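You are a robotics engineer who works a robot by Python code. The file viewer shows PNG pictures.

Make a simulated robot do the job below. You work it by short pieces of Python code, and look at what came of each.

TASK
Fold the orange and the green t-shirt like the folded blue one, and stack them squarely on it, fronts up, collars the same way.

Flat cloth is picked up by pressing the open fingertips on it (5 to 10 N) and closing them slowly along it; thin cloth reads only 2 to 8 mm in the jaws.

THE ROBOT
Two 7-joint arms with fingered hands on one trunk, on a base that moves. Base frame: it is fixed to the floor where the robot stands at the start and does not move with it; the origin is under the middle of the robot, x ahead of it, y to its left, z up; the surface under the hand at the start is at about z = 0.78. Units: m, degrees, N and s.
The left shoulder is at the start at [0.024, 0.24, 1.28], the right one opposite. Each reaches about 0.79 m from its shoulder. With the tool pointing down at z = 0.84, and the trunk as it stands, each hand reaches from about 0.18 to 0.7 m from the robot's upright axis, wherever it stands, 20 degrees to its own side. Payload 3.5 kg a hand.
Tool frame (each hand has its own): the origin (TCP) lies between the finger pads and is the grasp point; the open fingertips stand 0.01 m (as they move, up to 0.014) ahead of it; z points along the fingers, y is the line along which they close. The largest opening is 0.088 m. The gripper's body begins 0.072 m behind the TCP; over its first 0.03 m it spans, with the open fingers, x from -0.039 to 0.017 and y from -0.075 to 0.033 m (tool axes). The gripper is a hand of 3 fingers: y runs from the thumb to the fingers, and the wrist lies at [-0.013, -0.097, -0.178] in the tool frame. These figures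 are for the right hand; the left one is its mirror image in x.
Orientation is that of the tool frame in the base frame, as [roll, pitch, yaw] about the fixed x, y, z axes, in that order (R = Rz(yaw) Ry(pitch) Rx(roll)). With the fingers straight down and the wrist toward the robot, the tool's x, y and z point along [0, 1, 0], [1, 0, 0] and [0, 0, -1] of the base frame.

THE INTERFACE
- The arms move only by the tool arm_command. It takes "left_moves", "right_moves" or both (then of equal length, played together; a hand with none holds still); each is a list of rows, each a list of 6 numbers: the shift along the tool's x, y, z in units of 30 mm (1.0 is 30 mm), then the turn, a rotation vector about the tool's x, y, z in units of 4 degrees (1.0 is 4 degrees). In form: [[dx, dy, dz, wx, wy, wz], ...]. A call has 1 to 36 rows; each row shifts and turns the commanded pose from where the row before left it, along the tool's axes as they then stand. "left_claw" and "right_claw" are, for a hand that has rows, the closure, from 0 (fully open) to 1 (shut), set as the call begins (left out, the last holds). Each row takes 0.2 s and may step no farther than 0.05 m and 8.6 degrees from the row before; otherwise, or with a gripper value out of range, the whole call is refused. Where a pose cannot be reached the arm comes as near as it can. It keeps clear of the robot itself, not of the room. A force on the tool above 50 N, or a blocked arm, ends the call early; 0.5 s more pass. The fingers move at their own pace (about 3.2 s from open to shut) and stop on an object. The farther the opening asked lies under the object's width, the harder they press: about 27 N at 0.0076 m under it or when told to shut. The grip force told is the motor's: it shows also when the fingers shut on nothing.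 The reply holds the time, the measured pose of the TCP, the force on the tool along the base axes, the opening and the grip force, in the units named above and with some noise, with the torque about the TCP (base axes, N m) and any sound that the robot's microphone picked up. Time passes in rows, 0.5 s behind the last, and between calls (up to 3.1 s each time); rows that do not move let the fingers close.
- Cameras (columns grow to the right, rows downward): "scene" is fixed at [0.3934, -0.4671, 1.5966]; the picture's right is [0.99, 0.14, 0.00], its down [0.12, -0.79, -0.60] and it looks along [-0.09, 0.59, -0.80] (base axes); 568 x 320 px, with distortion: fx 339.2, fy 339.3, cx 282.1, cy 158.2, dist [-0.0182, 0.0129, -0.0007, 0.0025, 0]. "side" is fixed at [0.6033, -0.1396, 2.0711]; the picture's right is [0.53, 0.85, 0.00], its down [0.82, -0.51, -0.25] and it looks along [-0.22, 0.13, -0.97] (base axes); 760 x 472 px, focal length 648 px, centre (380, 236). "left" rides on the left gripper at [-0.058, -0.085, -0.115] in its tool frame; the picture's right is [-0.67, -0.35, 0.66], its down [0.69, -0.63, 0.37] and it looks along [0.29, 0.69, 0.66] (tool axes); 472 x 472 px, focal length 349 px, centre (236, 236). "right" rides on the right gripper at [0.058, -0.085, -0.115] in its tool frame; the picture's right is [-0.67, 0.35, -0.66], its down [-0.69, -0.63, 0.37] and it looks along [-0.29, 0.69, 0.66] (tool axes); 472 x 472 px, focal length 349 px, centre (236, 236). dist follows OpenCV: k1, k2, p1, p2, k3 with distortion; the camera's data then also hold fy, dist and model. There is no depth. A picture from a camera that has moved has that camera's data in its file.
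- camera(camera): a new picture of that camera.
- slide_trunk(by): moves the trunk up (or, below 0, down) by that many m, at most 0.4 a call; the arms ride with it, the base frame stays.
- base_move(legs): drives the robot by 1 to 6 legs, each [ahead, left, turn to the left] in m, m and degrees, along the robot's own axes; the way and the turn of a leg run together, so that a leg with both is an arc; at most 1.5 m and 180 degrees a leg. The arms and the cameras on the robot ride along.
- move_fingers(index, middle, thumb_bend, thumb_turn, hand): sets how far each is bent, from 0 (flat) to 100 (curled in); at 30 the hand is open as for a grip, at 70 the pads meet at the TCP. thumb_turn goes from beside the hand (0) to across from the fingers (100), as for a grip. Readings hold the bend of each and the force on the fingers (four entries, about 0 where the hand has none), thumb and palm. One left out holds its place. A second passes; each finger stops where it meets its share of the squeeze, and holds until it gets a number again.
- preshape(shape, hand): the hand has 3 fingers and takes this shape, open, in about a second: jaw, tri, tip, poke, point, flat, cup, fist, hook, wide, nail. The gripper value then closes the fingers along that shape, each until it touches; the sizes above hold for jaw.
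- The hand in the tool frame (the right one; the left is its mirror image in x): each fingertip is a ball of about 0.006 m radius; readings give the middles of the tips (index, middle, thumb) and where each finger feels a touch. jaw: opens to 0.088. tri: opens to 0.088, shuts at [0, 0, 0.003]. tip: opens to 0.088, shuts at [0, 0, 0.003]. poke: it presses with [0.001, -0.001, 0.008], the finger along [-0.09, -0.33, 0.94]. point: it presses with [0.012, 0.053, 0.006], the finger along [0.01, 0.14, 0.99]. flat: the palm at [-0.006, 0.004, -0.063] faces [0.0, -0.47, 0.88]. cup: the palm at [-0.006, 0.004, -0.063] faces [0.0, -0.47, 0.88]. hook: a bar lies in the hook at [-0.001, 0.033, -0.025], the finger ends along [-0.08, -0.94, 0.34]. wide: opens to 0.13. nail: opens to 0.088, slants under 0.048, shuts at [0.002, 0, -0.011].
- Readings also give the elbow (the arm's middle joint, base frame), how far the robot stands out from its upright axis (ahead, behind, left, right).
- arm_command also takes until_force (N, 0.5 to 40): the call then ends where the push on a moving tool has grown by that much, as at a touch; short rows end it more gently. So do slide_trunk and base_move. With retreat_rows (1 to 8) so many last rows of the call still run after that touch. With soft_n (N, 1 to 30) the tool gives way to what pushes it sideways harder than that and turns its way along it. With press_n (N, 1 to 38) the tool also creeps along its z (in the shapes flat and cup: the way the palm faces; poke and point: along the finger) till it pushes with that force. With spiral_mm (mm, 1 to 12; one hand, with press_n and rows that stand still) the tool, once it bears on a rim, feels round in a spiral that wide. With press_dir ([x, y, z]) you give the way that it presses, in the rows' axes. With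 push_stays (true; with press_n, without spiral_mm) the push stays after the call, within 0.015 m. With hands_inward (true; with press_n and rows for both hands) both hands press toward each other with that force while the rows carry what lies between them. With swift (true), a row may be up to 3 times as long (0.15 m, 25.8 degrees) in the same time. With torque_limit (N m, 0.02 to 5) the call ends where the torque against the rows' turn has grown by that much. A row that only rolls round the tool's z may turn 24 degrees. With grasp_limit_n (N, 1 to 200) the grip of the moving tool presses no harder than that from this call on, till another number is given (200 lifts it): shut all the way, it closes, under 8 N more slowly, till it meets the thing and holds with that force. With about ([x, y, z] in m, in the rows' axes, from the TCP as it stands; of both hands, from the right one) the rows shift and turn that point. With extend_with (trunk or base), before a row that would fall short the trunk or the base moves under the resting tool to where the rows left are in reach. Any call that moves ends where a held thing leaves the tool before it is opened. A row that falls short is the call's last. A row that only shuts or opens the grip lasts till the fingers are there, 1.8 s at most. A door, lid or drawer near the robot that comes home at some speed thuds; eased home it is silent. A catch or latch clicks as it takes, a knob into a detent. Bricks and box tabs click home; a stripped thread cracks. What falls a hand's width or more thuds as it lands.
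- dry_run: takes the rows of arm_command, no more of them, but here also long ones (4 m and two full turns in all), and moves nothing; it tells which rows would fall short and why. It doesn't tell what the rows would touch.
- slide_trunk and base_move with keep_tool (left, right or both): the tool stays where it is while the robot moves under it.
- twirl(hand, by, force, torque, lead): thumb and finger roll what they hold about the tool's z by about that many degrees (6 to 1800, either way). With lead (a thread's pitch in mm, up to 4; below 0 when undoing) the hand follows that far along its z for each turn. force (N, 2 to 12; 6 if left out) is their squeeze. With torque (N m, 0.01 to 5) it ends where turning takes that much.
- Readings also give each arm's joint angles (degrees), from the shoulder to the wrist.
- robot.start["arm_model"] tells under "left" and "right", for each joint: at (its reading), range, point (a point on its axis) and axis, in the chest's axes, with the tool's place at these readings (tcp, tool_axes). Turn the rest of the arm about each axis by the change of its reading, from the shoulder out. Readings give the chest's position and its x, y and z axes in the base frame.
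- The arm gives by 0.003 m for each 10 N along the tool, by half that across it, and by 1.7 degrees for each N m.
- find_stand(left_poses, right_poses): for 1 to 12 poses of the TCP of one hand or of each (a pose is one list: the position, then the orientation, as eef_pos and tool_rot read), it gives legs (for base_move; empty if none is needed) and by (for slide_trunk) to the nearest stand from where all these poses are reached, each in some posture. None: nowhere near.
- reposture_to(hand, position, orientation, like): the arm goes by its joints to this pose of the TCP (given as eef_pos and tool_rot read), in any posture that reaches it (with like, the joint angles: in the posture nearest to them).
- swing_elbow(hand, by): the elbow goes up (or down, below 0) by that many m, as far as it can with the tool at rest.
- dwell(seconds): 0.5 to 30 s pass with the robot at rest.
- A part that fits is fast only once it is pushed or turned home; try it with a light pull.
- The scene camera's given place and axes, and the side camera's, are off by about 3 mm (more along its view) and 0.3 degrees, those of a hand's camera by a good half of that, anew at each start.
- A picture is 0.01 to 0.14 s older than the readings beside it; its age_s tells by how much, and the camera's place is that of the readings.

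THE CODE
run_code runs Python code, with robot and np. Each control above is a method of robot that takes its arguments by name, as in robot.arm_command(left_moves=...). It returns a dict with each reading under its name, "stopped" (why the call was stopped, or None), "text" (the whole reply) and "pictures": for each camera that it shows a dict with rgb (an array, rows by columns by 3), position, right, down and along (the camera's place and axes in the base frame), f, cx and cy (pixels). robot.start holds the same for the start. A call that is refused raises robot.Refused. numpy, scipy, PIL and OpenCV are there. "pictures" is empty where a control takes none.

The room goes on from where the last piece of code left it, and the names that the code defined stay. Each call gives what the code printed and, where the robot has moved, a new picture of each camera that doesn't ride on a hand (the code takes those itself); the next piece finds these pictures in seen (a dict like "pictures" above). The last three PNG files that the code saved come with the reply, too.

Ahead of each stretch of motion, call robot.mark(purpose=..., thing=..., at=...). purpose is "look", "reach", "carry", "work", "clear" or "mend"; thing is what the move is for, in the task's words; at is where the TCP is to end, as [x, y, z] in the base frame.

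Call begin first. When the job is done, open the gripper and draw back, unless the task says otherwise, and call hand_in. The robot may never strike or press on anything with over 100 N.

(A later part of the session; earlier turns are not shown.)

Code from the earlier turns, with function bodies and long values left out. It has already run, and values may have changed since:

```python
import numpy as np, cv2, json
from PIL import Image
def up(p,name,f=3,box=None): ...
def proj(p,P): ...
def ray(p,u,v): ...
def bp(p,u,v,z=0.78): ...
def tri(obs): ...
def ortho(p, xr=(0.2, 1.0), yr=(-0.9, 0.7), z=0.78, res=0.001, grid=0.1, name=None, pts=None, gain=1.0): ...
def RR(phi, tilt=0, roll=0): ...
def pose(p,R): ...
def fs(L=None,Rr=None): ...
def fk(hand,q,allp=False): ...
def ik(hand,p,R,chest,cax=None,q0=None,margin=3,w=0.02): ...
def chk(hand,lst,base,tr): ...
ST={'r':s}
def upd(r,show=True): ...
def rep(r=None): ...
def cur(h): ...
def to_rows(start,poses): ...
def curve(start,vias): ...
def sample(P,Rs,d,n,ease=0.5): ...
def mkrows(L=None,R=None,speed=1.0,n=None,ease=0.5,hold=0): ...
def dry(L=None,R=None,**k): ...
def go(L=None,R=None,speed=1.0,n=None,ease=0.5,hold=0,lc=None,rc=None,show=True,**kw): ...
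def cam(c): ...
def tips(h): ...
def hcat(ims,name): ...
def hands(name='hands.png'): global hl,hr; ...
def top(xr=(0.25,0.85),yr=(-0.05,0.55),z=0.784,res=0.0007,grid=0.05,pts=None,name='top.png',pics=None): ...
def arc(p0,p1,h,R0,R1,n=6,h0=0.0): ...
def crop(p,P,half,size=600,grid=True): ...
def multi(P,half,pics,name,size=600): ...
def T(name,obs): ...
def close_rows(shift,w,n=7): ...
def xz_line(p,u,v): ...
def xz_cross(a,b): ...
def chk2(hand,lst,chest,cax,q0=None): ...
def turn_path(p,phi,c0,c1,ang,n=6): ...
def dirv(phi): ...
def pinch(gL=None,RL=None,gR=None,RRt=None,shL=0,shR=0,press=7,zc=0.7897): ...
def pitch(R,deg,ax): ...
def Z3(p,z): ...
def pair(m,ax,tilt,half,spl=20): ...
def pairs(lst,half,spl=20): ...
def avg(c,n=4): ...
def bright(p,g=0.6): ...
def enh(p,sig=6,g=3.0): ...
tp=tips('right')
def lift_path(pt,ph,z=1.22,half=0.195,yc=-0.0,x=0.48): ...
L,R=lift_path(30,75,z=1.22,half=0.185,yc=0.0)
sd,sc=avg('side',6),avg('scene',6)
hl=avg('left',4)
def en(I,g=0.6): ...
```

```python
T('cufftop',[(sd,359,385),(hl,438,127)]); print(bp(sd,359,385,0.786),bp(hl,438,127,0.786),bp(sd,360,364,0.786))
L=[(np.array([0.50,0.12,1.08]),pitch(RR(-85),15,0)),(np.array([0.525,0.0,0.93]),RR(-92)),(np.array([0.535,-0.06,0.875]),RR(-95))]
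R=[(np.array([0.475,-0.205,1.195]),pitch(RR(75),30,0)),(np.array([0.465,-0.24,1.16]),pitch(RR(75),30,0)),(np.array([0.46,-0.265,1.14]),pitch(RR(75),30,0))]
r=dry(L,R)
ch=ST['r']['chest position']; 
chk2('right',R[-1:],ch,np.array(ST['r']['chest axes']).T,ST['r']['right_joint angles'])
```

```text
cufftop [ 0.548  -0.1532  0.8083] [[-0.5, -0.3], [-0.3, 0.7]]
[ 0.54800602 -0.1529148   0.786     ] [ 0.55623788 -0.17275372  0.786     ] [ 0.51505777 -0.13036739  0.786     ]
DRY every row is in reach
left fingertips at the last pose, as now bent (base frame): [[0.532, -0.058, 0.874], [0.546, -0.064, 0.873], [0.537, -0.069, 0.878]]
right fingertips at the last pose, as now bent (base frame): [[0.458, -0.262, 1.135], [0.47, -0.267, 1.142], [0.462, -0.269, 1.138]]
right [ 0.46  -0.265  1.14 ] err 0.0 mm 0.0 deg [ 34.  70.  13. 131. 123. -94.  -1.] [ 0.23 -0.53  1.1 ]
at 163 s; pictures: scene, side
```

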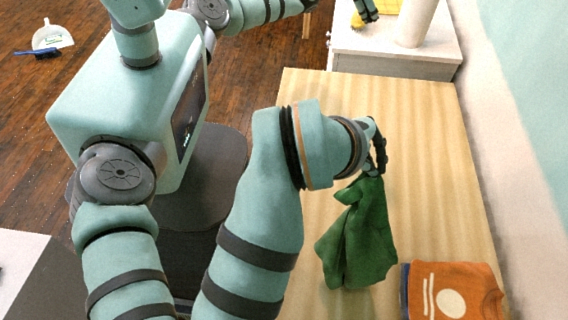

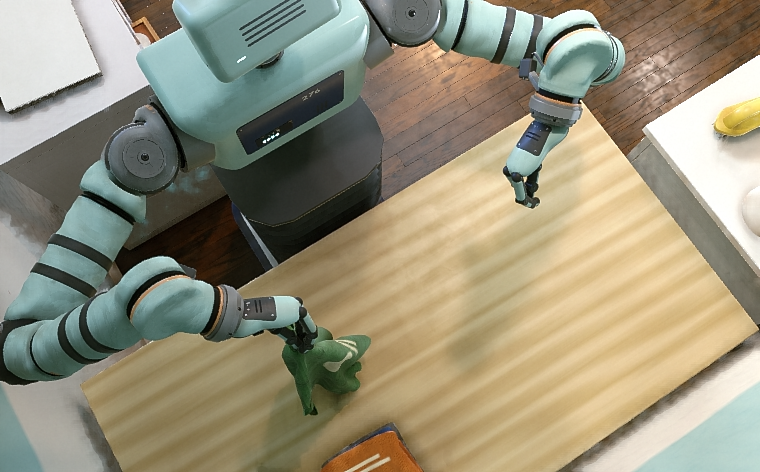

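```python
R=[(np.array([0.475,-0.215,1.192]),pitch(RR(75),30,0)),(np.array([0.465,-0.255,1.155]),pitch(RR(75),30,0)),(np.array([0.46,-0.28,1.13]),pitch(RR(75),30,0))]
L=[(np.array([0.50,0.11,1.08]),pitch(RR(-85),15,0)),(np.array([0.525,-0.01,0.94]),RR(-92)),(np.array([0.54,-0.08,0.875]),RR(-95))]
r=robot.dry_run(**mkrows(L,R)); assert 'short' not in r['text'], r['text']
robot.mark(purpose='mend',thing='green t-shirt (free cuff)',at=[0.54,-0.08,0.875])
go(L,R,speed=0.9,lc=0.72)
hands()
sd,sc=avg('side',3),avg('scene',3)
multi((0.5,-0.18,0.82),0.13,[sd,sc],'m.png',size=800)
```

```text
t 166.3 stopped None base [0.054, -0.0181, 0.2] chest [0.0594, -0.0187, 1.1674]
  left [0.5406, -0.0808, 0.8753] [179.8, 0.0, -4.9] F [0.2, 2.8, 1.1] w 0.025 gf 0.1 elb [0.362, 0.218, 0.999] q [59, 12, -37, 74, 96, -94, -16]
  right [0.4599, -0.2811, 1.1305] [172.0, 29.1, 163.3] F [-2.0, 2.1, 0.3] w 0.0 gf 26.7 elb [0.189, -0.544, 1.119] q [26, 77, 16, 130, 124, -85, -10]
at 168 s; pictures: scene, side, hands.png, m.png
```

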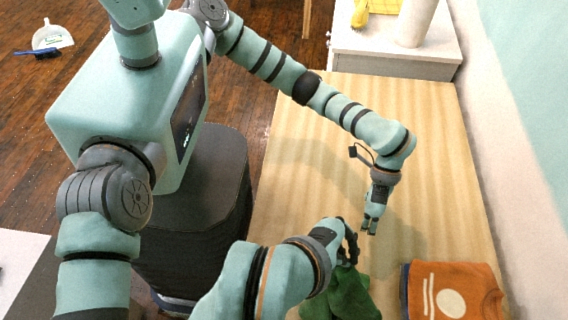

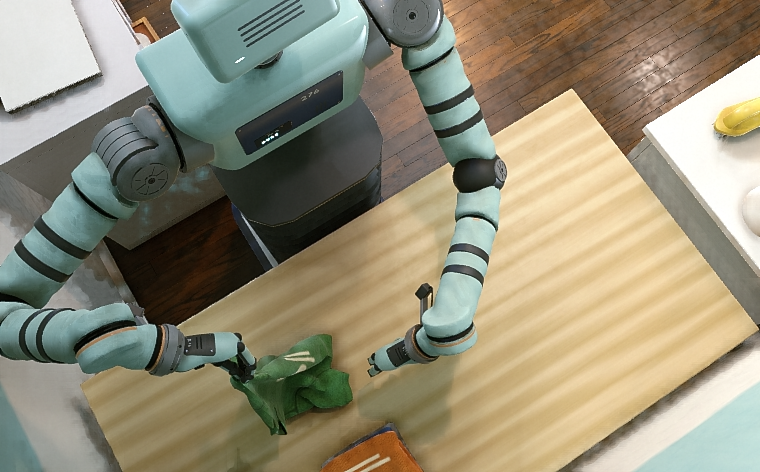

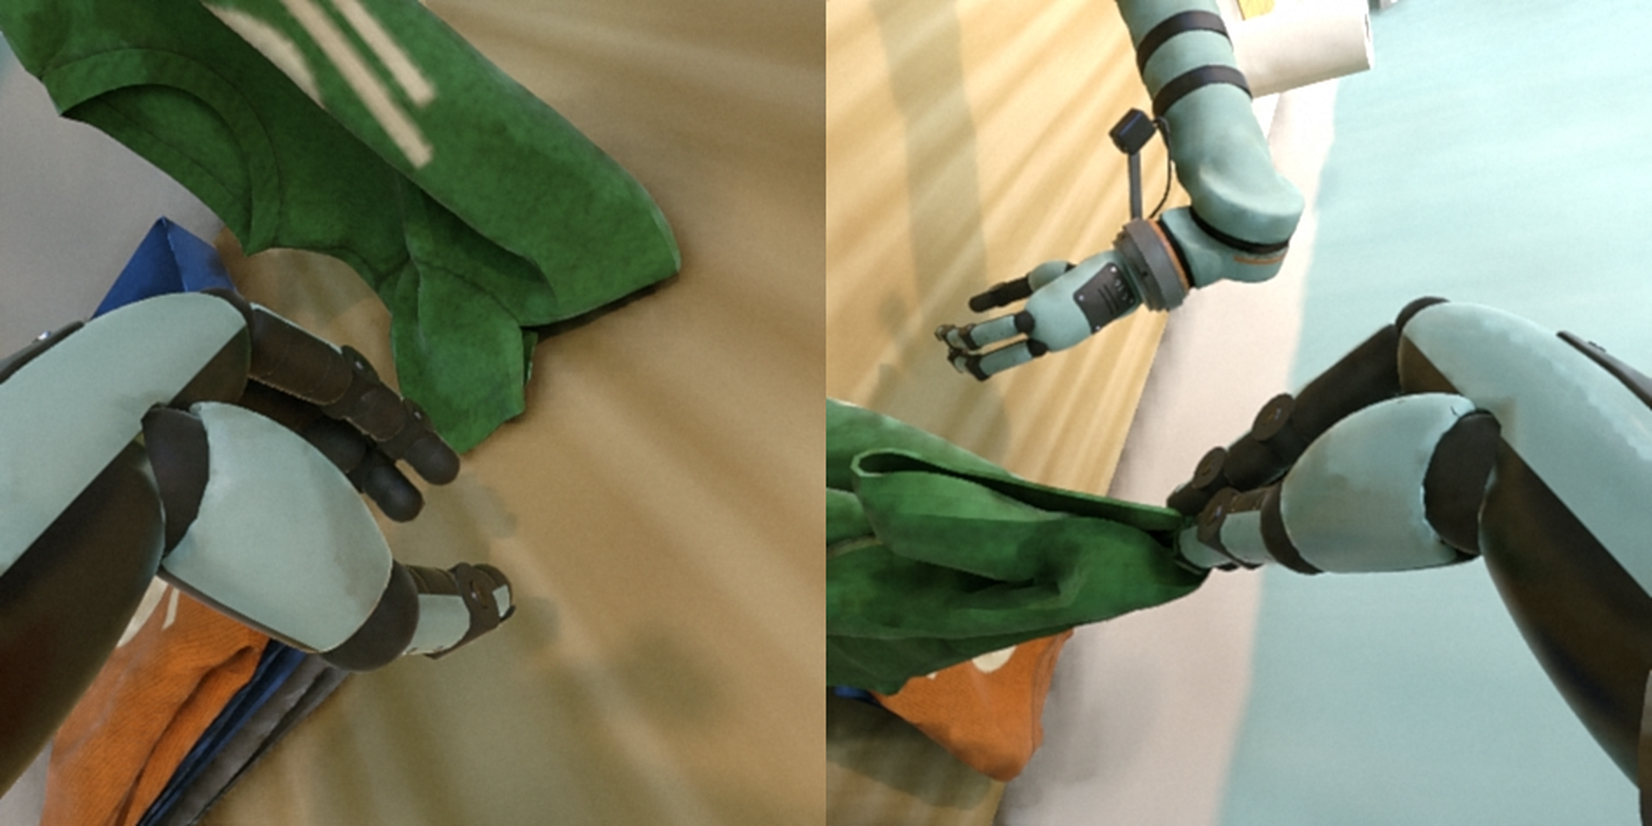

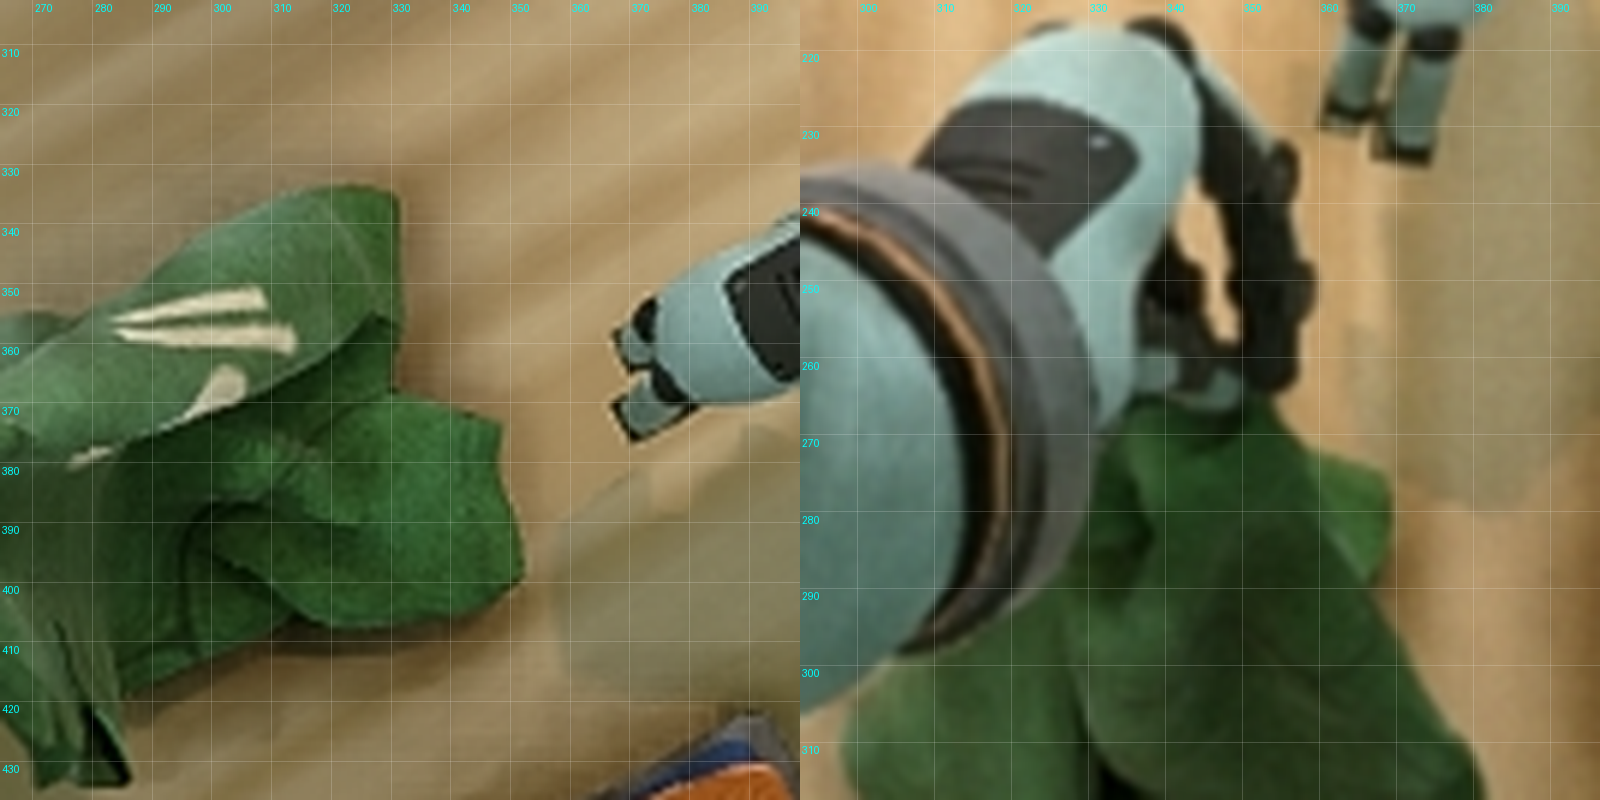

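```python
hl=avg('left',4)
T('cuffA',[(sd,348.5,373.5),(hl,299,235)])
T('cuffB',[(sd,352.5,399),(hl,265,259)])
T('armtop',[(sd,320,407),(hl,224,187)])
hcat([en(ortho(p,(0.44,0.62),(-0.28,-0.10),0.79,0.000225,0.02)) for p in (hl,sd)],'top.png')
en(crop(hl,(0.535,-0.18,0.79),0.06,900)).save('hl.png')
```

```text
cuffA [ 0.5185 -0.1588  0.7889] [[-0.1, -0.1], [-0.2, 0.4]]
cuffB [ 0.5592 -0.1792  0.7739] [[-1.9, -1.4], [-2.2, 4.9]]
armtop [ 0.5393 -0.237   0.8121] [[-2.0, -2.1], [-3.0, 5.5]]
at 168 s; pictures: top.png, hl.png
```

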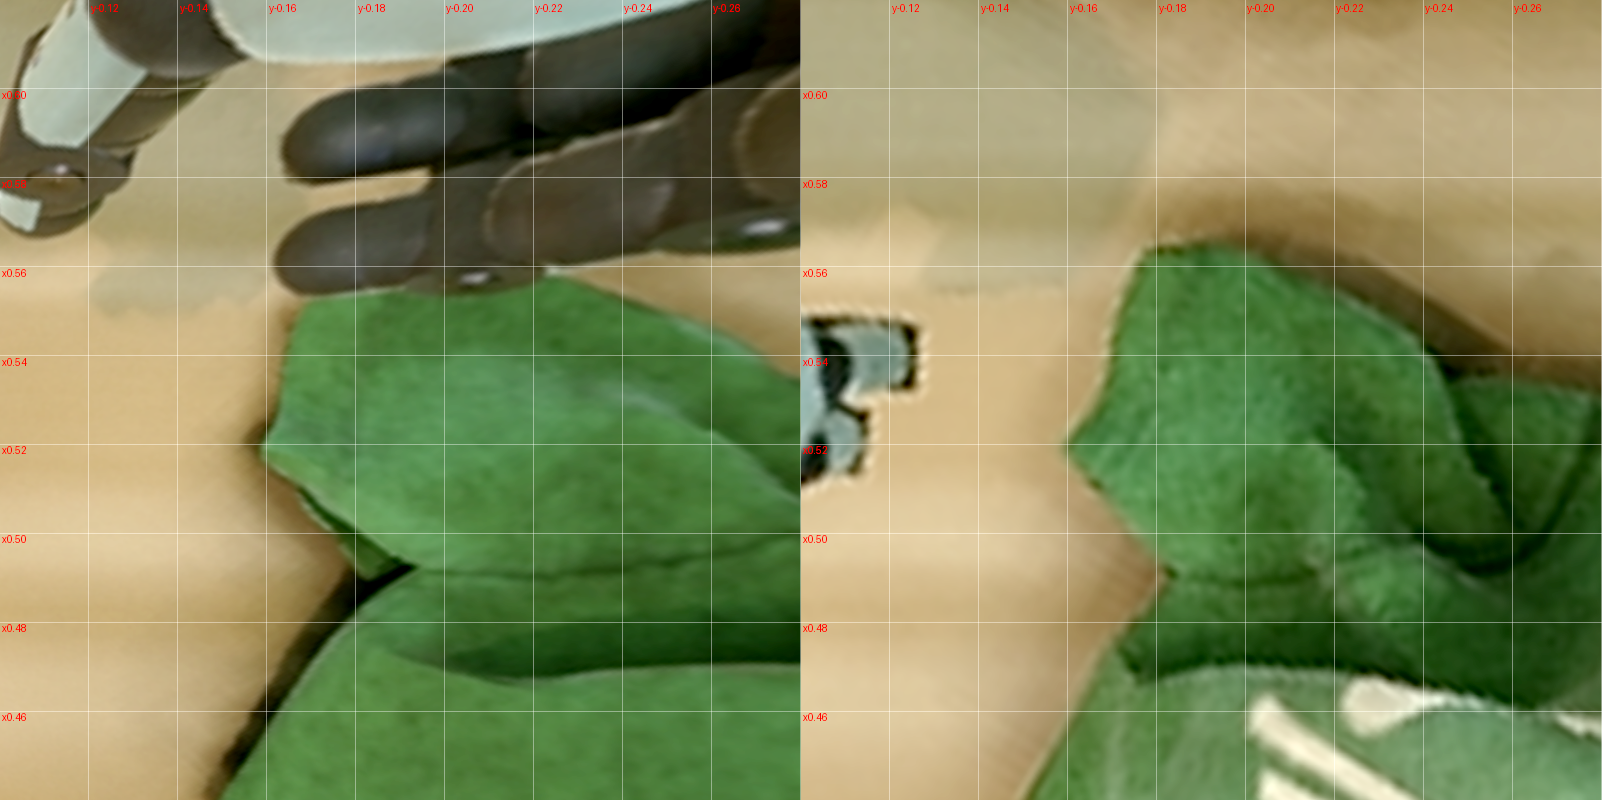

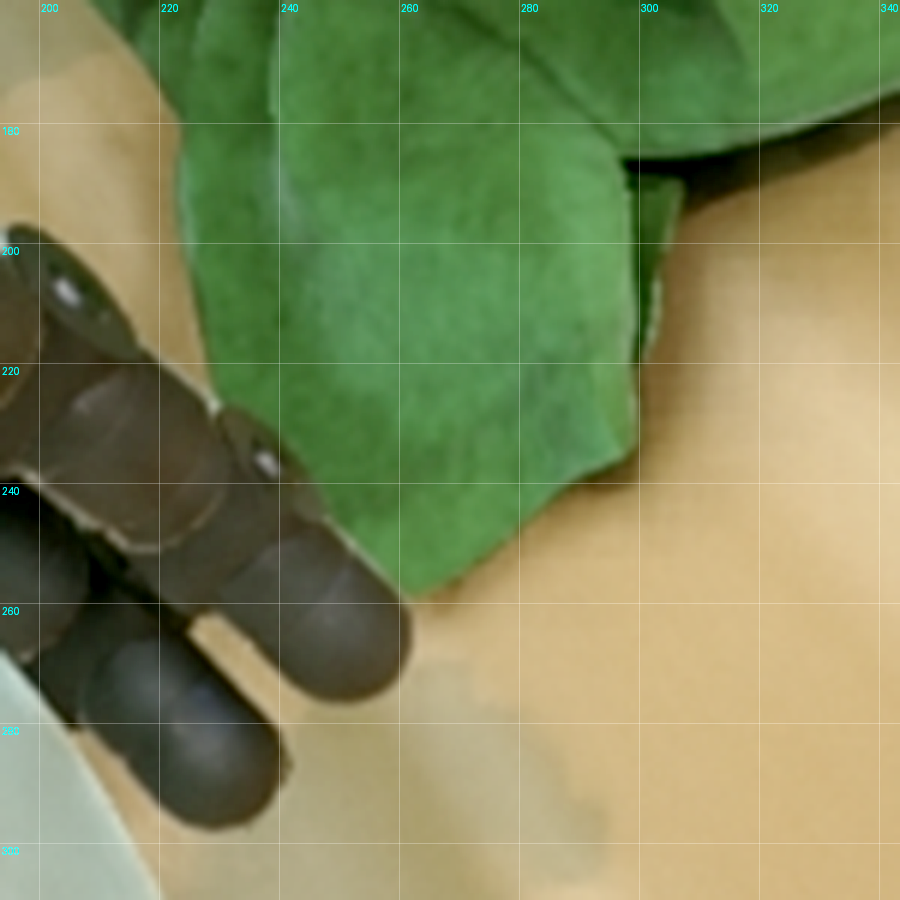

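```python
phL=-102; gL=np.array([0.5515,-0.1765,0])+0.0185*dirv(phL); print(gL)
robot.mark(purpose='mend',thing='green t-shirt (free cuff)',at=[float(gL[0]),float(gL[1]),0.79])
L=[(np.array([0.545,-0.155,0.845]),RR(-99)),(Z3(gL,0.812),RR(phL))]
r=robot.dry_run(**mkrows(L+[(Z3(gL,0.79),RR(phL))],None)); assert 'short' not in r['text'], r['text']
go(L,None,show=False)
tp=tips('left'); hl=avg('left',2)
hcat([en(crop(hl,(0.548,-0.19,0.795),0.045,800)),en(ortho(hl,(0.46,0.62),(-0.27,-0.11),0.788,0.0002,0.02,pts=tp))],'top.png')
```

```text
[ 0.54765363 -0.19459573  0.        ]
Traceback (most recent call last):
  File "code84", line 4, in <module>
    r=robot.dry_run(**mkrows(L+[(Z3(gL,0.79),RR(phL))],None)); assert 'short' not in r['text'], r['text']
                                                                      ^^^^^^^^^^^^^^^^^^^^^^^^
AssertionError: left hand would fall short: row 4, 5 (row 4: the arm is stretched; short by 0.003 m and 0.0 degrees; the last pose is in reach with the trunk moved by -0.1 m; with extend_with the robot looks for a place from which the rows are in reach)
left fingertips at the last pose, as now bent (base frame): [[0.54, -0.212, 0.787], [0.555, -0.215, 0.787], [0.552, -0.177, 0.788]]
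at 168 s; pictures: scene, side
```

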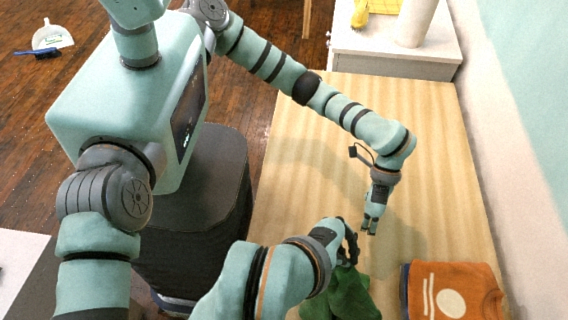

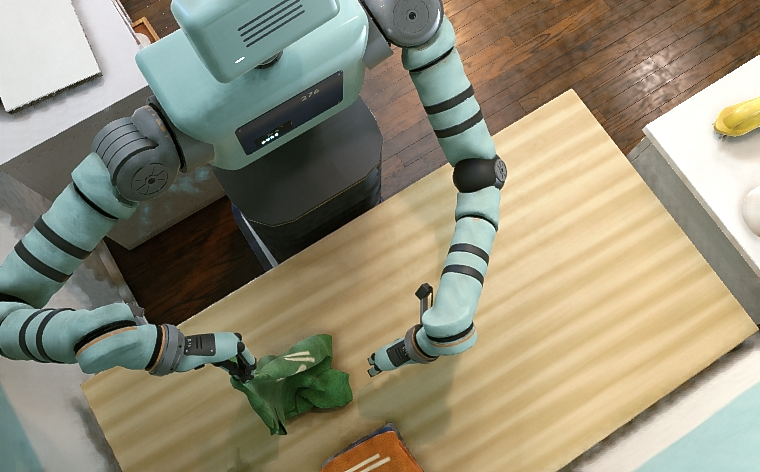

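```python
for phL,th in ((-90,(0.546,-0.1745)),(-82,(0.542,-0.173)),(-72,(0.538,-0.172))):
    gL=np.r_[th,0]+0.0185*dirv(phL); print(phL,gL)
    L=[(np.array([0.54,-0.155,0.845]),RR((phL-95)/2)),(Z3(gL,0.812),RR(phL)),(Z3(gL+0.008*dirv(phL),0.787),RR(phL))]
    dry(L,None)
```

```text
-90 [ 0.546 -0.193  0.   ]
DRY every row is in reach
left fingertips at the last pose, as now bent (base frame): [[0.542, -0.219, 0.784], [0.557, -0.219, 0.784], [0.547, -0.182, 0.785]]
-82 [ 0.5445747  -0.19131996  0.        ]
DRY every row is in reach
left fingertips at the last pose, as now bent (base frame): [[0.544, -0.218, 0.784], [0.559, -0.216, 0.784], [0.544, -0.181, 0.785]]
-72 [ 0.54371681 -0.18959455  0.        ]
DRY every row is in reach
left fingertips at the last pose, as now bent (base frame): [[0.548, -0.216, 0.784], [0.562, -0.212, 0.784], [0.541, -0.18, 0.785]]
at 168 s; pictures: scene, side
```

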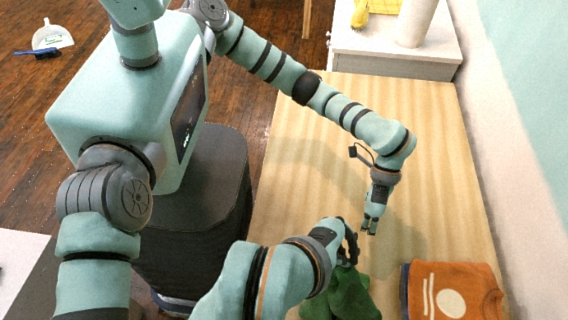

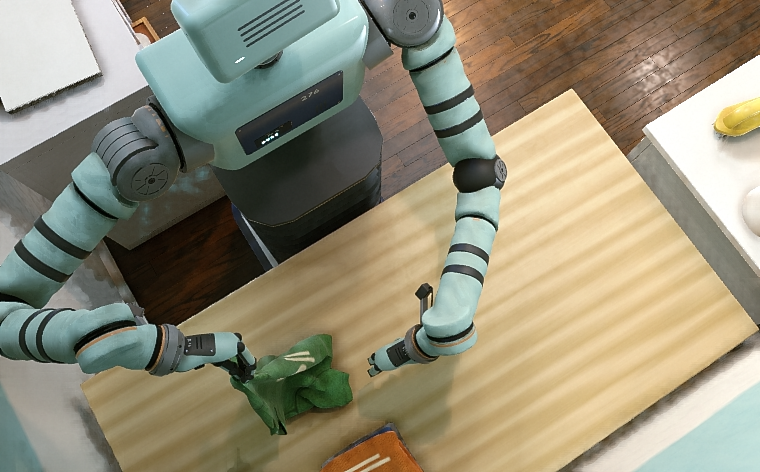

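```python
phL=-90; gL=np.array([0.5445,-0.193,0])
robot.mark(purpose='mend',thing='green t-shirt (free cuff)',at=[float(gL[0]),float(gL[1]),0.79])
go([(np.array([0.543,-0.155,0.848]),RR(-92)),(Z3(gL,0.814),RR(phL))],None)
tp=tips('left'); hl=avg('left',3); print(tp)
hcat([en(crop(hl,(0.548,-0.19,0.795),0.045,800)),en(ortho(hl,(0.46,0.62),(-0.27,-0.11),0.788,0.0002,0.02,pts=tp))],'top.png')
```

```text
t 169.6 stopped None base [0.054, -0.0181, 0.2] chest [0.0593, -0.0193, 1.1676]
  left [0.5457, -0.1936, 0.8138] [180.0, 0.1, -0.1] F [0.8, 2.9, 1.5] w 0.025 gf 0.0 elb [0.362, 0.113, 1.037] q [71, -5, -50, 40, 92, -68, -29]
  right [0.4598, -0.2812, 1.1304] [172.0, 29.0, 163.3] F [-2.7, 1.9, 2.0] w 0.0 gf 26.3 elb [0.19, -0.544, 1.12] q [26, 77, 15, 130, 124, -85, -10]
[[ 0.54136249 -0.21209246  0.81080751]
 [ 0.55586279 -0.21151776  0.8103822 ]
 [ 0.5453288  -0.17449932  0.8112007 ]]
at 170 s; pictures: scene, side, top.png
```

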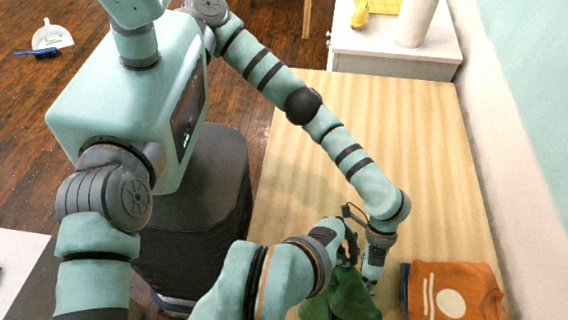

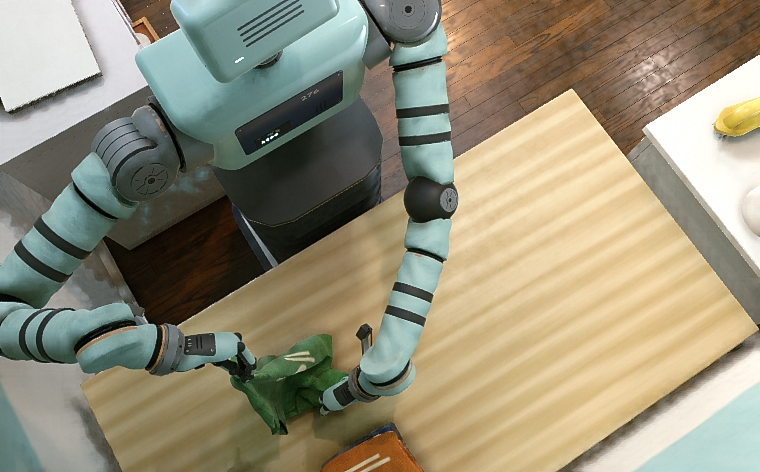

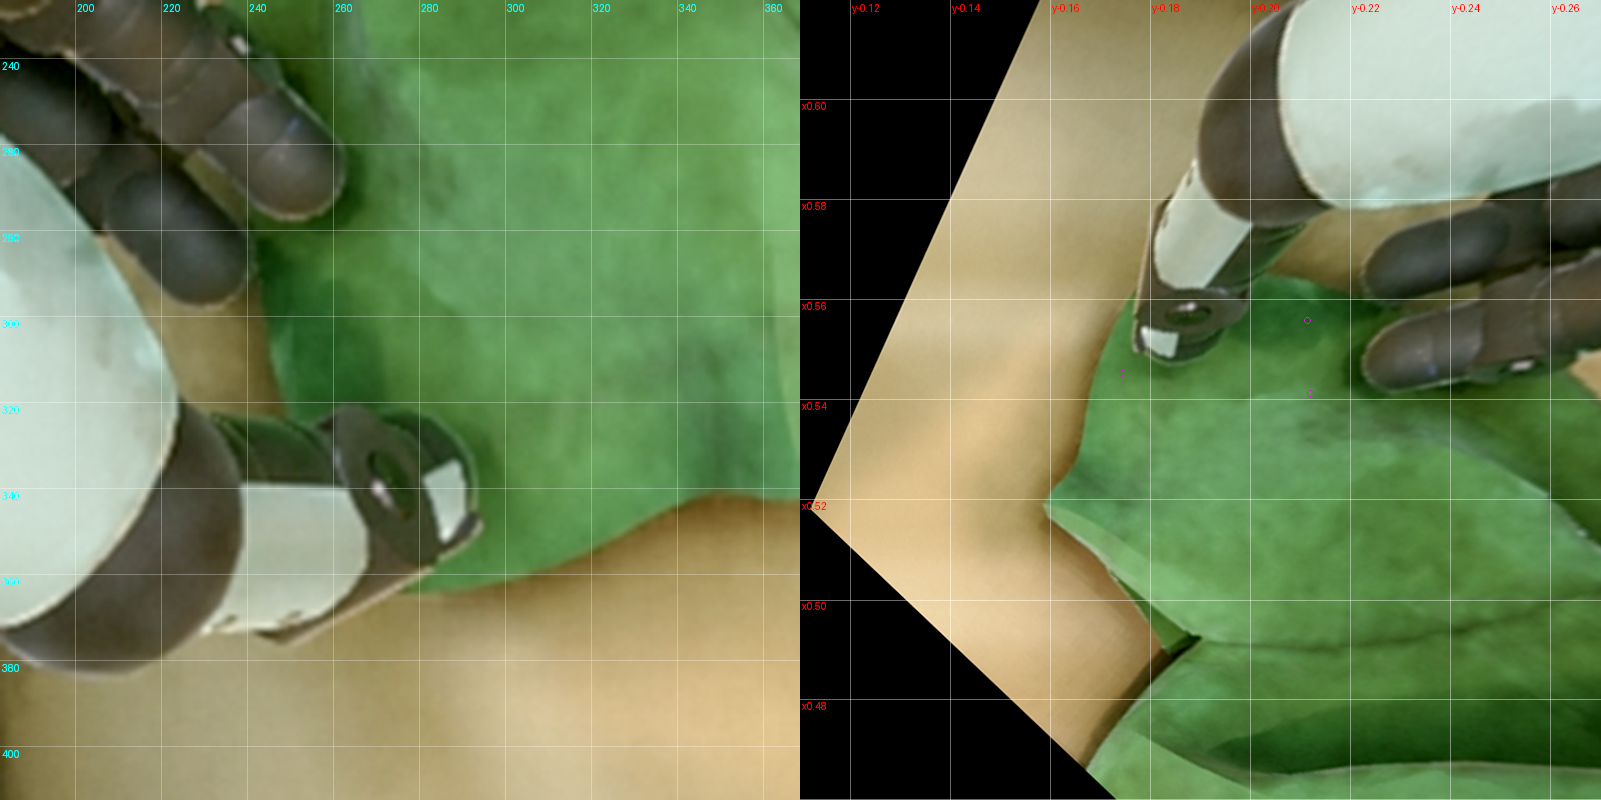

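```python
gL=np.array([0.5445,-0.1945,0])
pinch(gL=gL,RL=RR(-90),shL=0.004,press=7,zc=0.7900)
print(ST['r']['left_fingertips'])
robot.mark(purpose='work',thing='green t-shirt',at=[0.53,-0.15,0.88])
go([(np.array([0.54,-0.185,0.83]),RR(-90)),(np.array([0.53,-0.15,0.88]),pitch(RR(-88),5,0))],None,speed=0.8)
print(ST['r']['left_fingertips'])
hands()
```

```text
t 170.9 stopped None base [0.054, -0.0181, 0.2] chest [0.0588, -0.0194, 1.1675]
  left [0.5445, -0.1949, 0.7914] [-180.0, -0.3, -0.1] F [-1.8, 3.0, 5.2] w 0.0252 gf 0.1 elb [0.362, 0.105, 1.041] q [72, -6, -58, 35, 99, -61, -35]
  right [0.4595, -0.2814, 1.1305] [172.0, 29.0, 163.3] F [-2.4, 1.0, 1.4] w 0.0 gf 26.9 elb [0.19, -0.544, 1.12] q [26, 77, 15, 130, 124, -85, -10]
t 173.0 stopped None base [0.054, -0.0181, 0.2] chest [0.0586, -0.0193, 1.1675]
  left [0.5454, -0.1991, 0.7916] [-179.9, -0.4, -0.1] F [-2.2, 2.7, 6.2] w 0.0 gf 26.6 elb [0.359, 0.097, 1.044] q [73, -8, -57, 32, 99, -61, -36]
  right [0.4596, -0.2813, 1.1305] [172.0, 29.0, 163.3] F [-2.3, 2.6, -1.9] w 0.0 gf 26.9 elb [0.19, -0.544, 1.12] q [26, 77, 15, 130, 124, -85, -10]
[[-0.009, 0.0008, 0.0029], [0.0083, 0.0026, 0.0032], [-0.0011, -0.0104, 0.0038]]
t 174.5 stopped None base [0.054, -0.0181, 0.2] chest [0.0592, -0.0189, 1.1677]
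  left [0.5285, -0.149, 0.8775] [179.9, -4.8, 2.1] F [-1.8, 1.3, 1.1] w 0.0 gf 26.7 elb [0.398, 0.209, 1.067] q [75, 16, -66, 75, 93, -63, -5]
  right [0.4599, -0.2814, 1.1304] [172.0, 29.0, 163.3] F [-0.6, 1.8, -0.6] w 0.0 gf 27.1 elb [0.189, -0.544, 1.119] q [26, 77, 16, 130, 124, -85, -10]
[[-0.0059, 0.0029, 0.0045], [0.0112, 0.0014, 0.002], [0.0003, -0.0064, 0.0034]]
at 175 s; pictures: scene, side, hands.png
```

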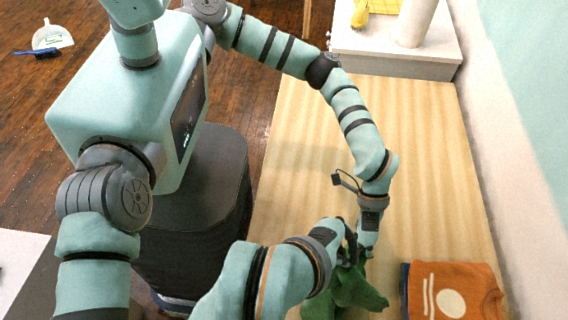

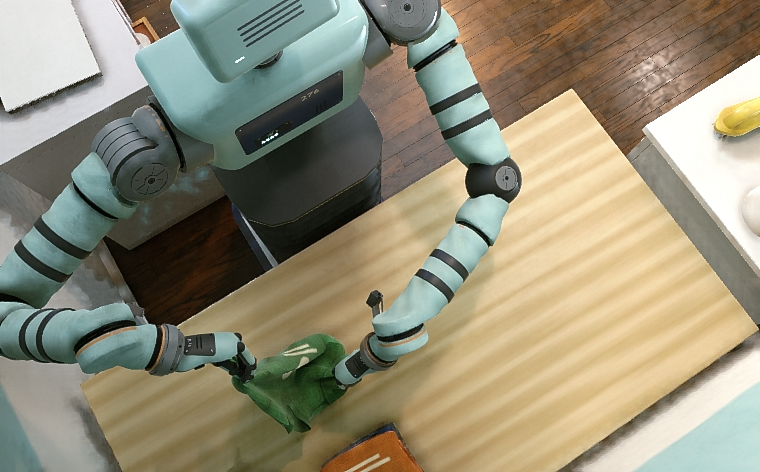

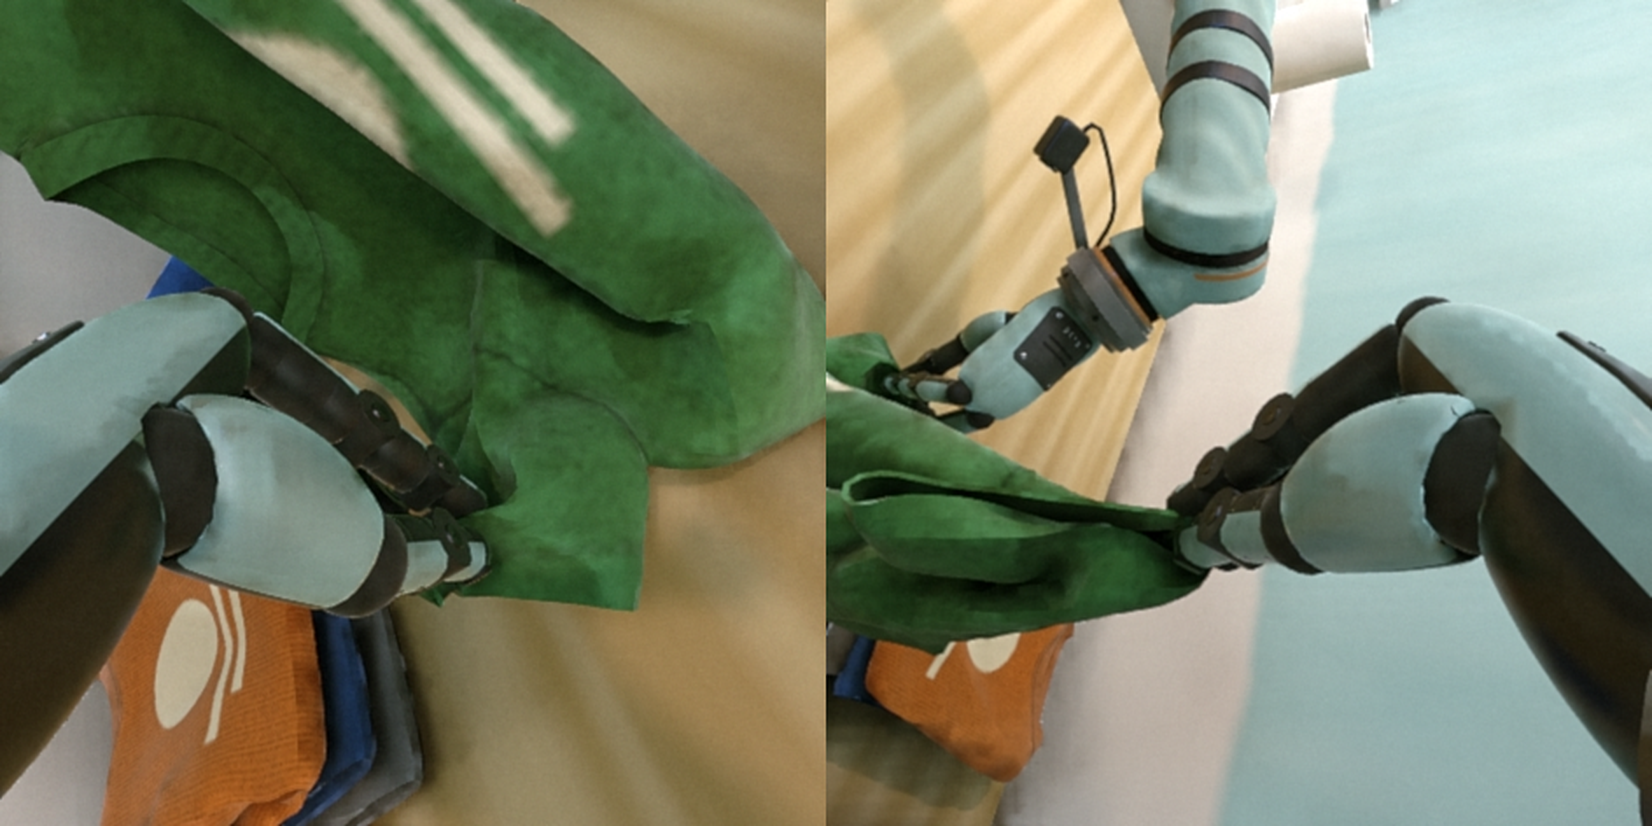

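```python
L=[(np.array([0.52,-0.04,0.99]),pitch(RR(-86),18,0)),(np.array([0.51,0.07,1.12]),pitch(RR(-82),34,0)),(np.array([0.52,0.152,1.22]),pitch(RR(-80),48,0))]
R=[(np.array([0.475,-0.255,1.16]),pitch(RR(76),35,0)),(np.array([0.50,-0.22,1.195]),pitch(RR(78),42,0)),(np.array([0.52,-0.188,1.22]),pitch(RR(80),48,0))]
r=robot.dry_run(**mkrows(L,R,speed=0.8)); assert 'short' not in r['text'], r['text']
robot.mark(purpose='work',thing='green t-shirt',at=[0.52,0.152,1.22])
go(L,R,speed=0.8)
hands()
```

```text
t 179.9 stopped None base [0.054, -0.0181, 0.2] chest [0.059, -0.0172, 1.1678]
  left [0.5196, 0.1532, 1.2197] [168.9, -46.9, 15.1] F [-1.6, 3.0, -1.2] w 0.0 gf 27.1 elb [0.251, 0.484, 1.231] q [74, 85, -32, 127, 105, -61, -9]
  right [0.5197, -0.1885, 1.2198] [168.9, 47.2, 165.1] F [-1.9, 0.6, 0.9] w 0.0 gf 27.1 elb [0.294, -0.498, 1.164] q [62, 70, -12, 127, 105, -82, -4]
at 181 s; pictures: scene, side, hands.png
```

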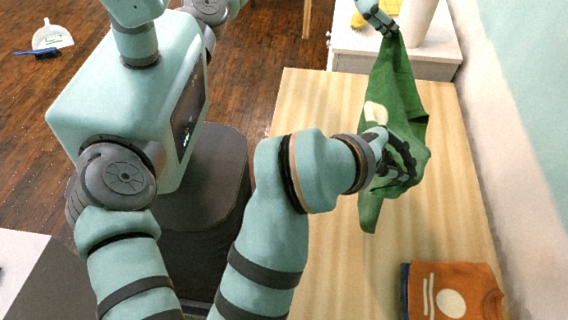

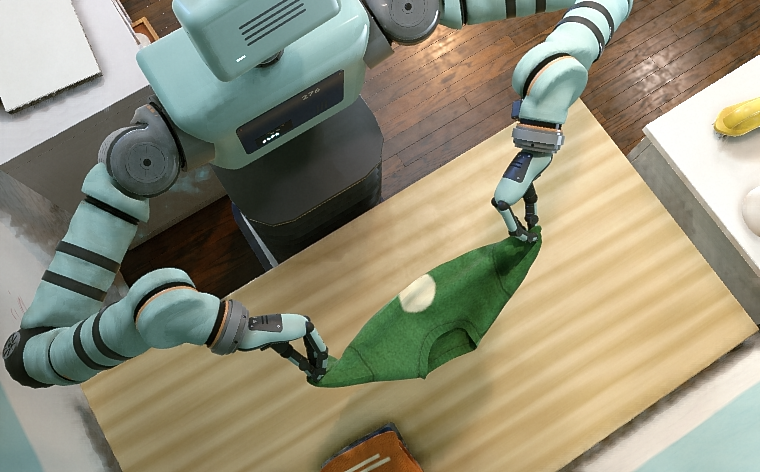

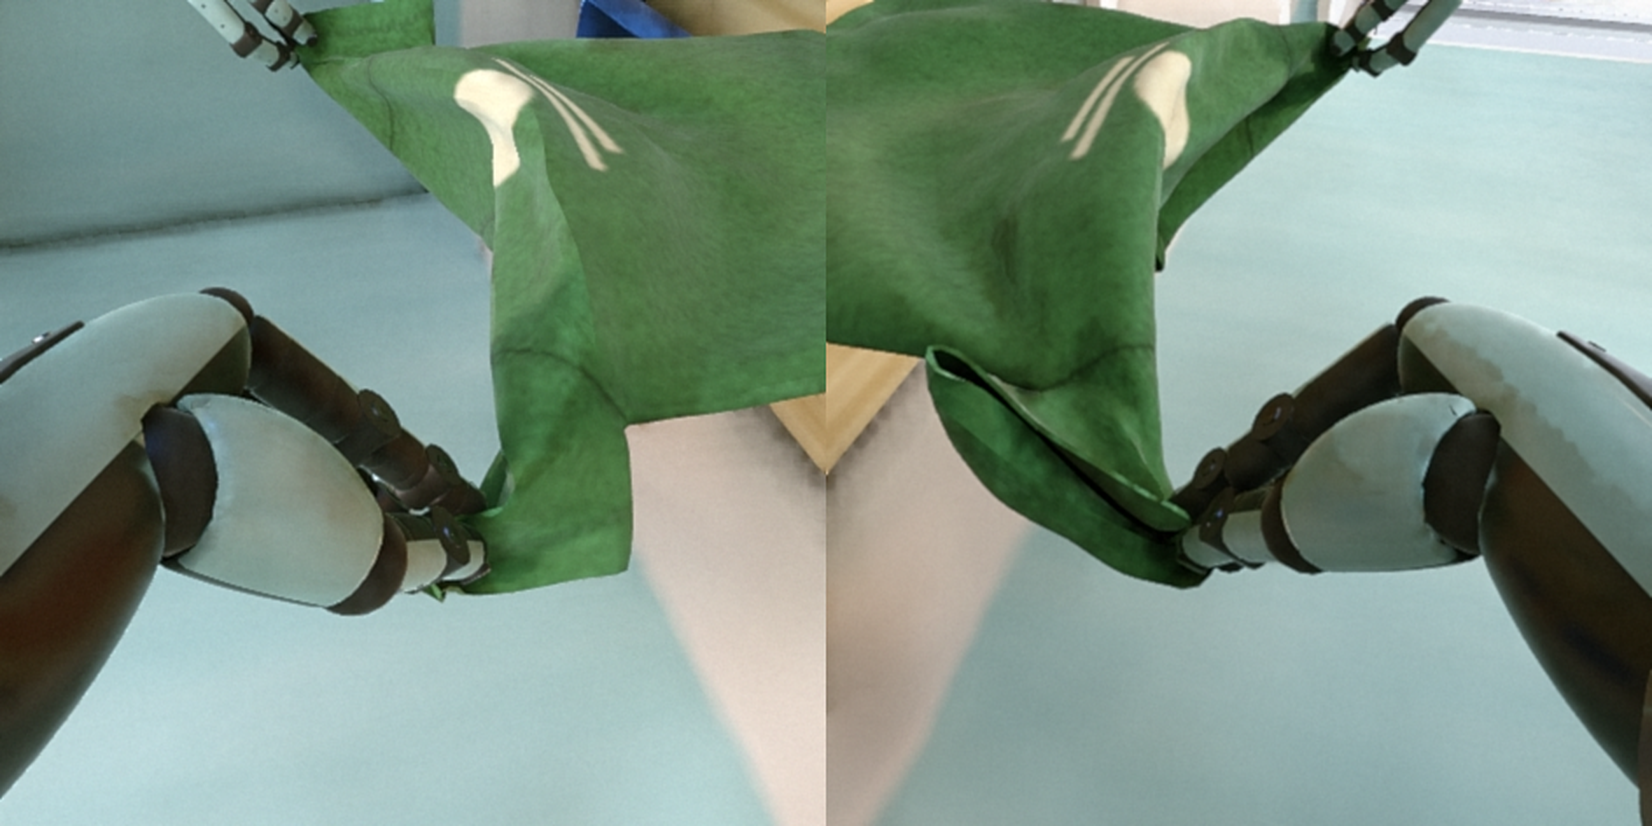

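```python
sd,sc=avg('side',4),avg('scene',4)
hcat([en(crop(sd,(0.53,-0.018,1.15),0.2,900)),en(crop(sc,(0.53,-0.018,1.08),0.3,760))],'m.png')
```

```text
at 181 s; pictures: m.png
```

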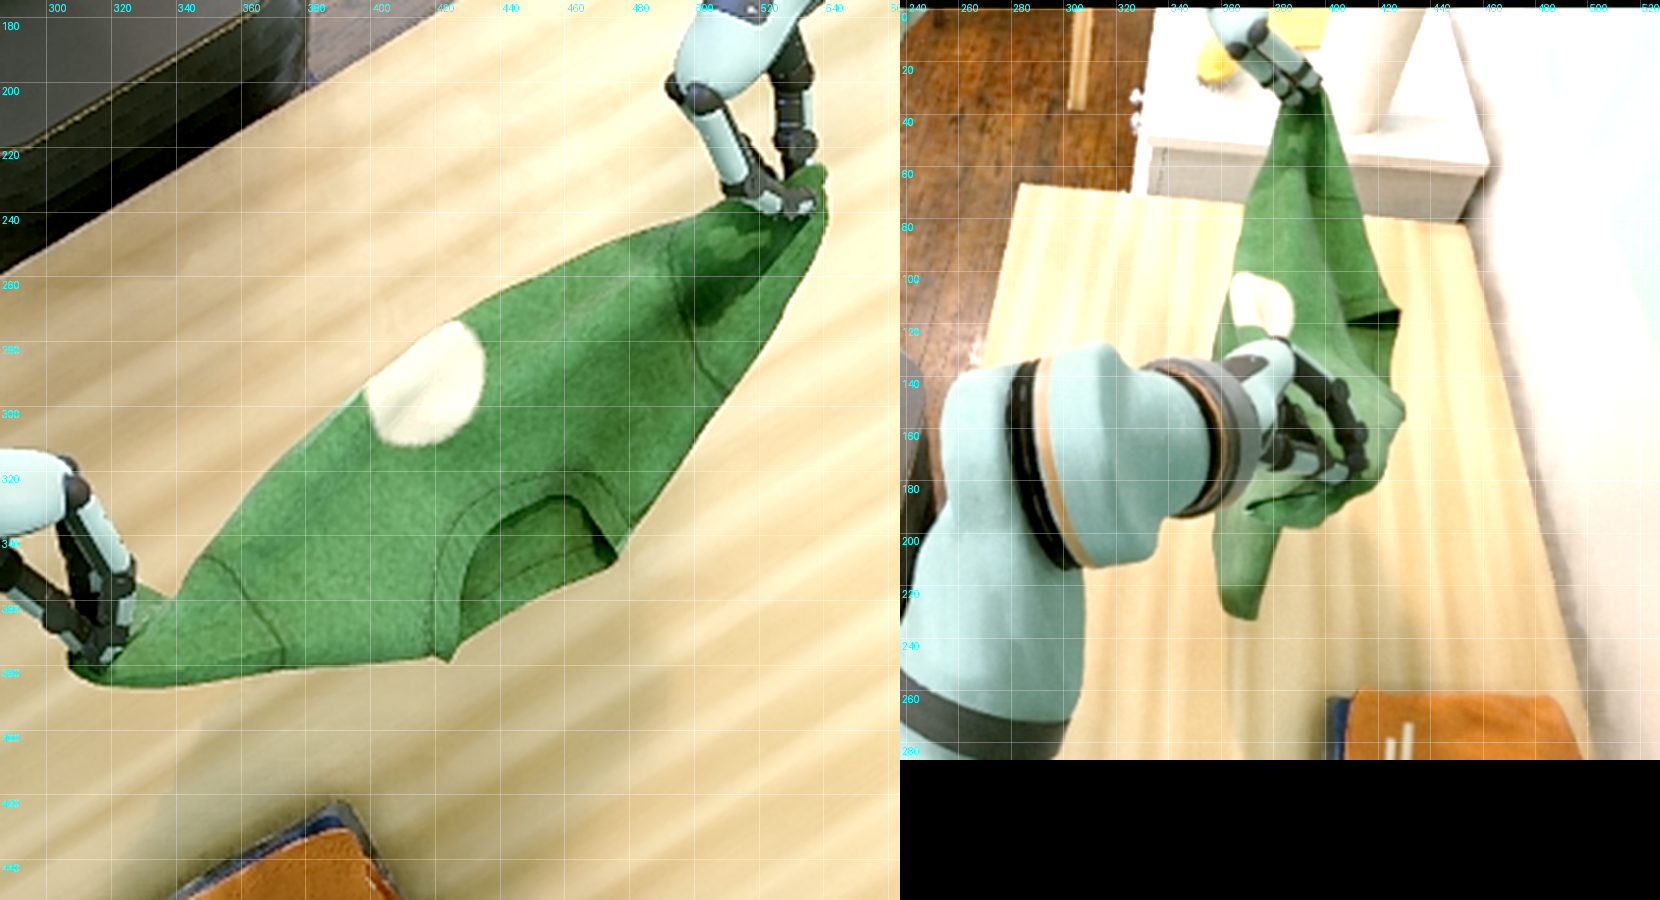

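```python
hl=avg('left',3);hr=avg('right',3)
a=T('collarL',[(sd,476.5,346),(sc,428,115),(hr,191,154)])
T('collarL2',[(sd,476.5,346),(sc,428,115)])
T('circle top',[(sd,420,311),(sc,388,112)])
T('circle L side',[(sd,428,274),(sc,368,100)])
T('bars L end',[(hl,355,86),(hr,135,80)])
T('bars L end2',[(hl,285,34),(hr,135,80)])
for v in (sc,):
    for y in (-0.17,-0.15,-0.12):
        d=ray(sc,370,233); t=(y-sc['position'][1])/d[1]; print(y,(sc['position']+t*d).round(3))
print(bp(sd,424,379,1.10),bp(sd,476.5,346,1.10))
```

```text
collarL [0.6049 0.0212 1.1304] [[-1.0, -0.2], [1.6, -0.6], [-1.3, -1.7]]
collarL2 [0.6049 0.0236 1.1254] [[-0.1, -0.8], [0.5, 0.3]]
circle top [ 0.5201 -0.0221  1.1654] [[-0.5, -2.6], [1.9, 0.9]]
circle L side [0.4841 0.0165 1.1552] [[-0.0, 0.1], [-0.1, -0.1]]
bars L end [ 0.5165 -0.0073  1.0989] [[-4.0, 3.8], [-3.6, -3.7]]
bars L end2 [ 0.4916 -0.0636  1.1345] [[2.3, -2.7], [3.2, 3.1]]
-0.17 [ 0.521 -0.17   0.987]
-0.15 [ 0.529 -0.15   0.946]
-0.12 [ 0.542 -0.12   0.885]
[ 0.6047224  -0.06454409  1.1       ] [0.6059516  0.02749087 1.1       ]
at 181 s; pictures: none, as the robot has not moved
```

```python
robot.mark(purpose='carry',thing='green t-shirt',at=[0.52,0.30,1.22])
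upd(robot.base_move(legs=[[0,0.148,0]]))
yc=ST['r']['robot x, y, heading'][1]; print(yc)
def two(x,z,half,pt,ph=85,yc_=None):
    y=yc if yc_ is None else yc_
    return (np.array([x,y+half,z]),pitch(RR(-ph),pt,0)),(np.array([x,y-half,z]),pitch(RR(ph),pt,0))
def twos(lst):
    P=[two(*a) for a in lst]; return [p[0] for p in P],[p[1] for p in P]
for pt in (70,85,100):
    print(pt); dry(*twos([(0.63,1.20,0.18,(48+pt)/2,83),(0.73,1.17,0.187,pt,85)]))
```

```text
t 182.5 stopped None base [0.0524, 0.1246, 0.2] chest [0.0585, 0.1318, 1.1678]
  left [0.5187, 0.3024, 1.2194] [168.7, -46.8, 15.3] F [-1.6, 1.3, 0.8] w 0.0 gf 27.0 elb [0.25, 0.631, 1.231] q [74, 85, -32, 127, 104, -61, -9]
  right [0.5196, -0.0385, 1.2206] [169.1, 47.2, 165.3] F [-1.2, 2.9, 1.1] w 0.0 gf 26.3 elb [0.294, -0.351, 1.164] q [63, 70, -12, 127, 105, -82, -4]
0.1246
70
DRY every row is in reach
left fingertips at the last pose, as now bent (base frame): [[0.732, 0.306, 1.164], [0.737, 0.309, 1.18], [0.733, 0.316, 1.169]]
right fingertips at the last pose, as now bent (base frame): [[0.731, -0.062, 1.163], [0.737, -0.063, 1.178], [0.733, -0.066, 1.17]]
85
DRY every row is in reach
left fingertips at the last pose, as now bent (base frame): [[0.734, 0.306, 1.165], [0.734, 0.309, 1.182], [0.733, 0.316, 1.17]]
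right fingertips at the last pose, as now bent (base frame): [[0.733, -0.062, 1.164], [0.735, -0.063, 1.18], [0.733, -0.066, 1.171]]
100
DRY every row is in reach
left fingertips at the last pose, as now bent (base frame): [[0.735, 0.306, 1.166], [0.731, 0.309, 1.182], [0.733, 0.316, 1.171]]
right fingertips at the last pose, as now bent (base frame): [[0.734, -0.062, 1.165], [0.732, -0.063, 1.18], [0.733, -0.066, 1.172]]
at 183 s; pictures: scene, side
```

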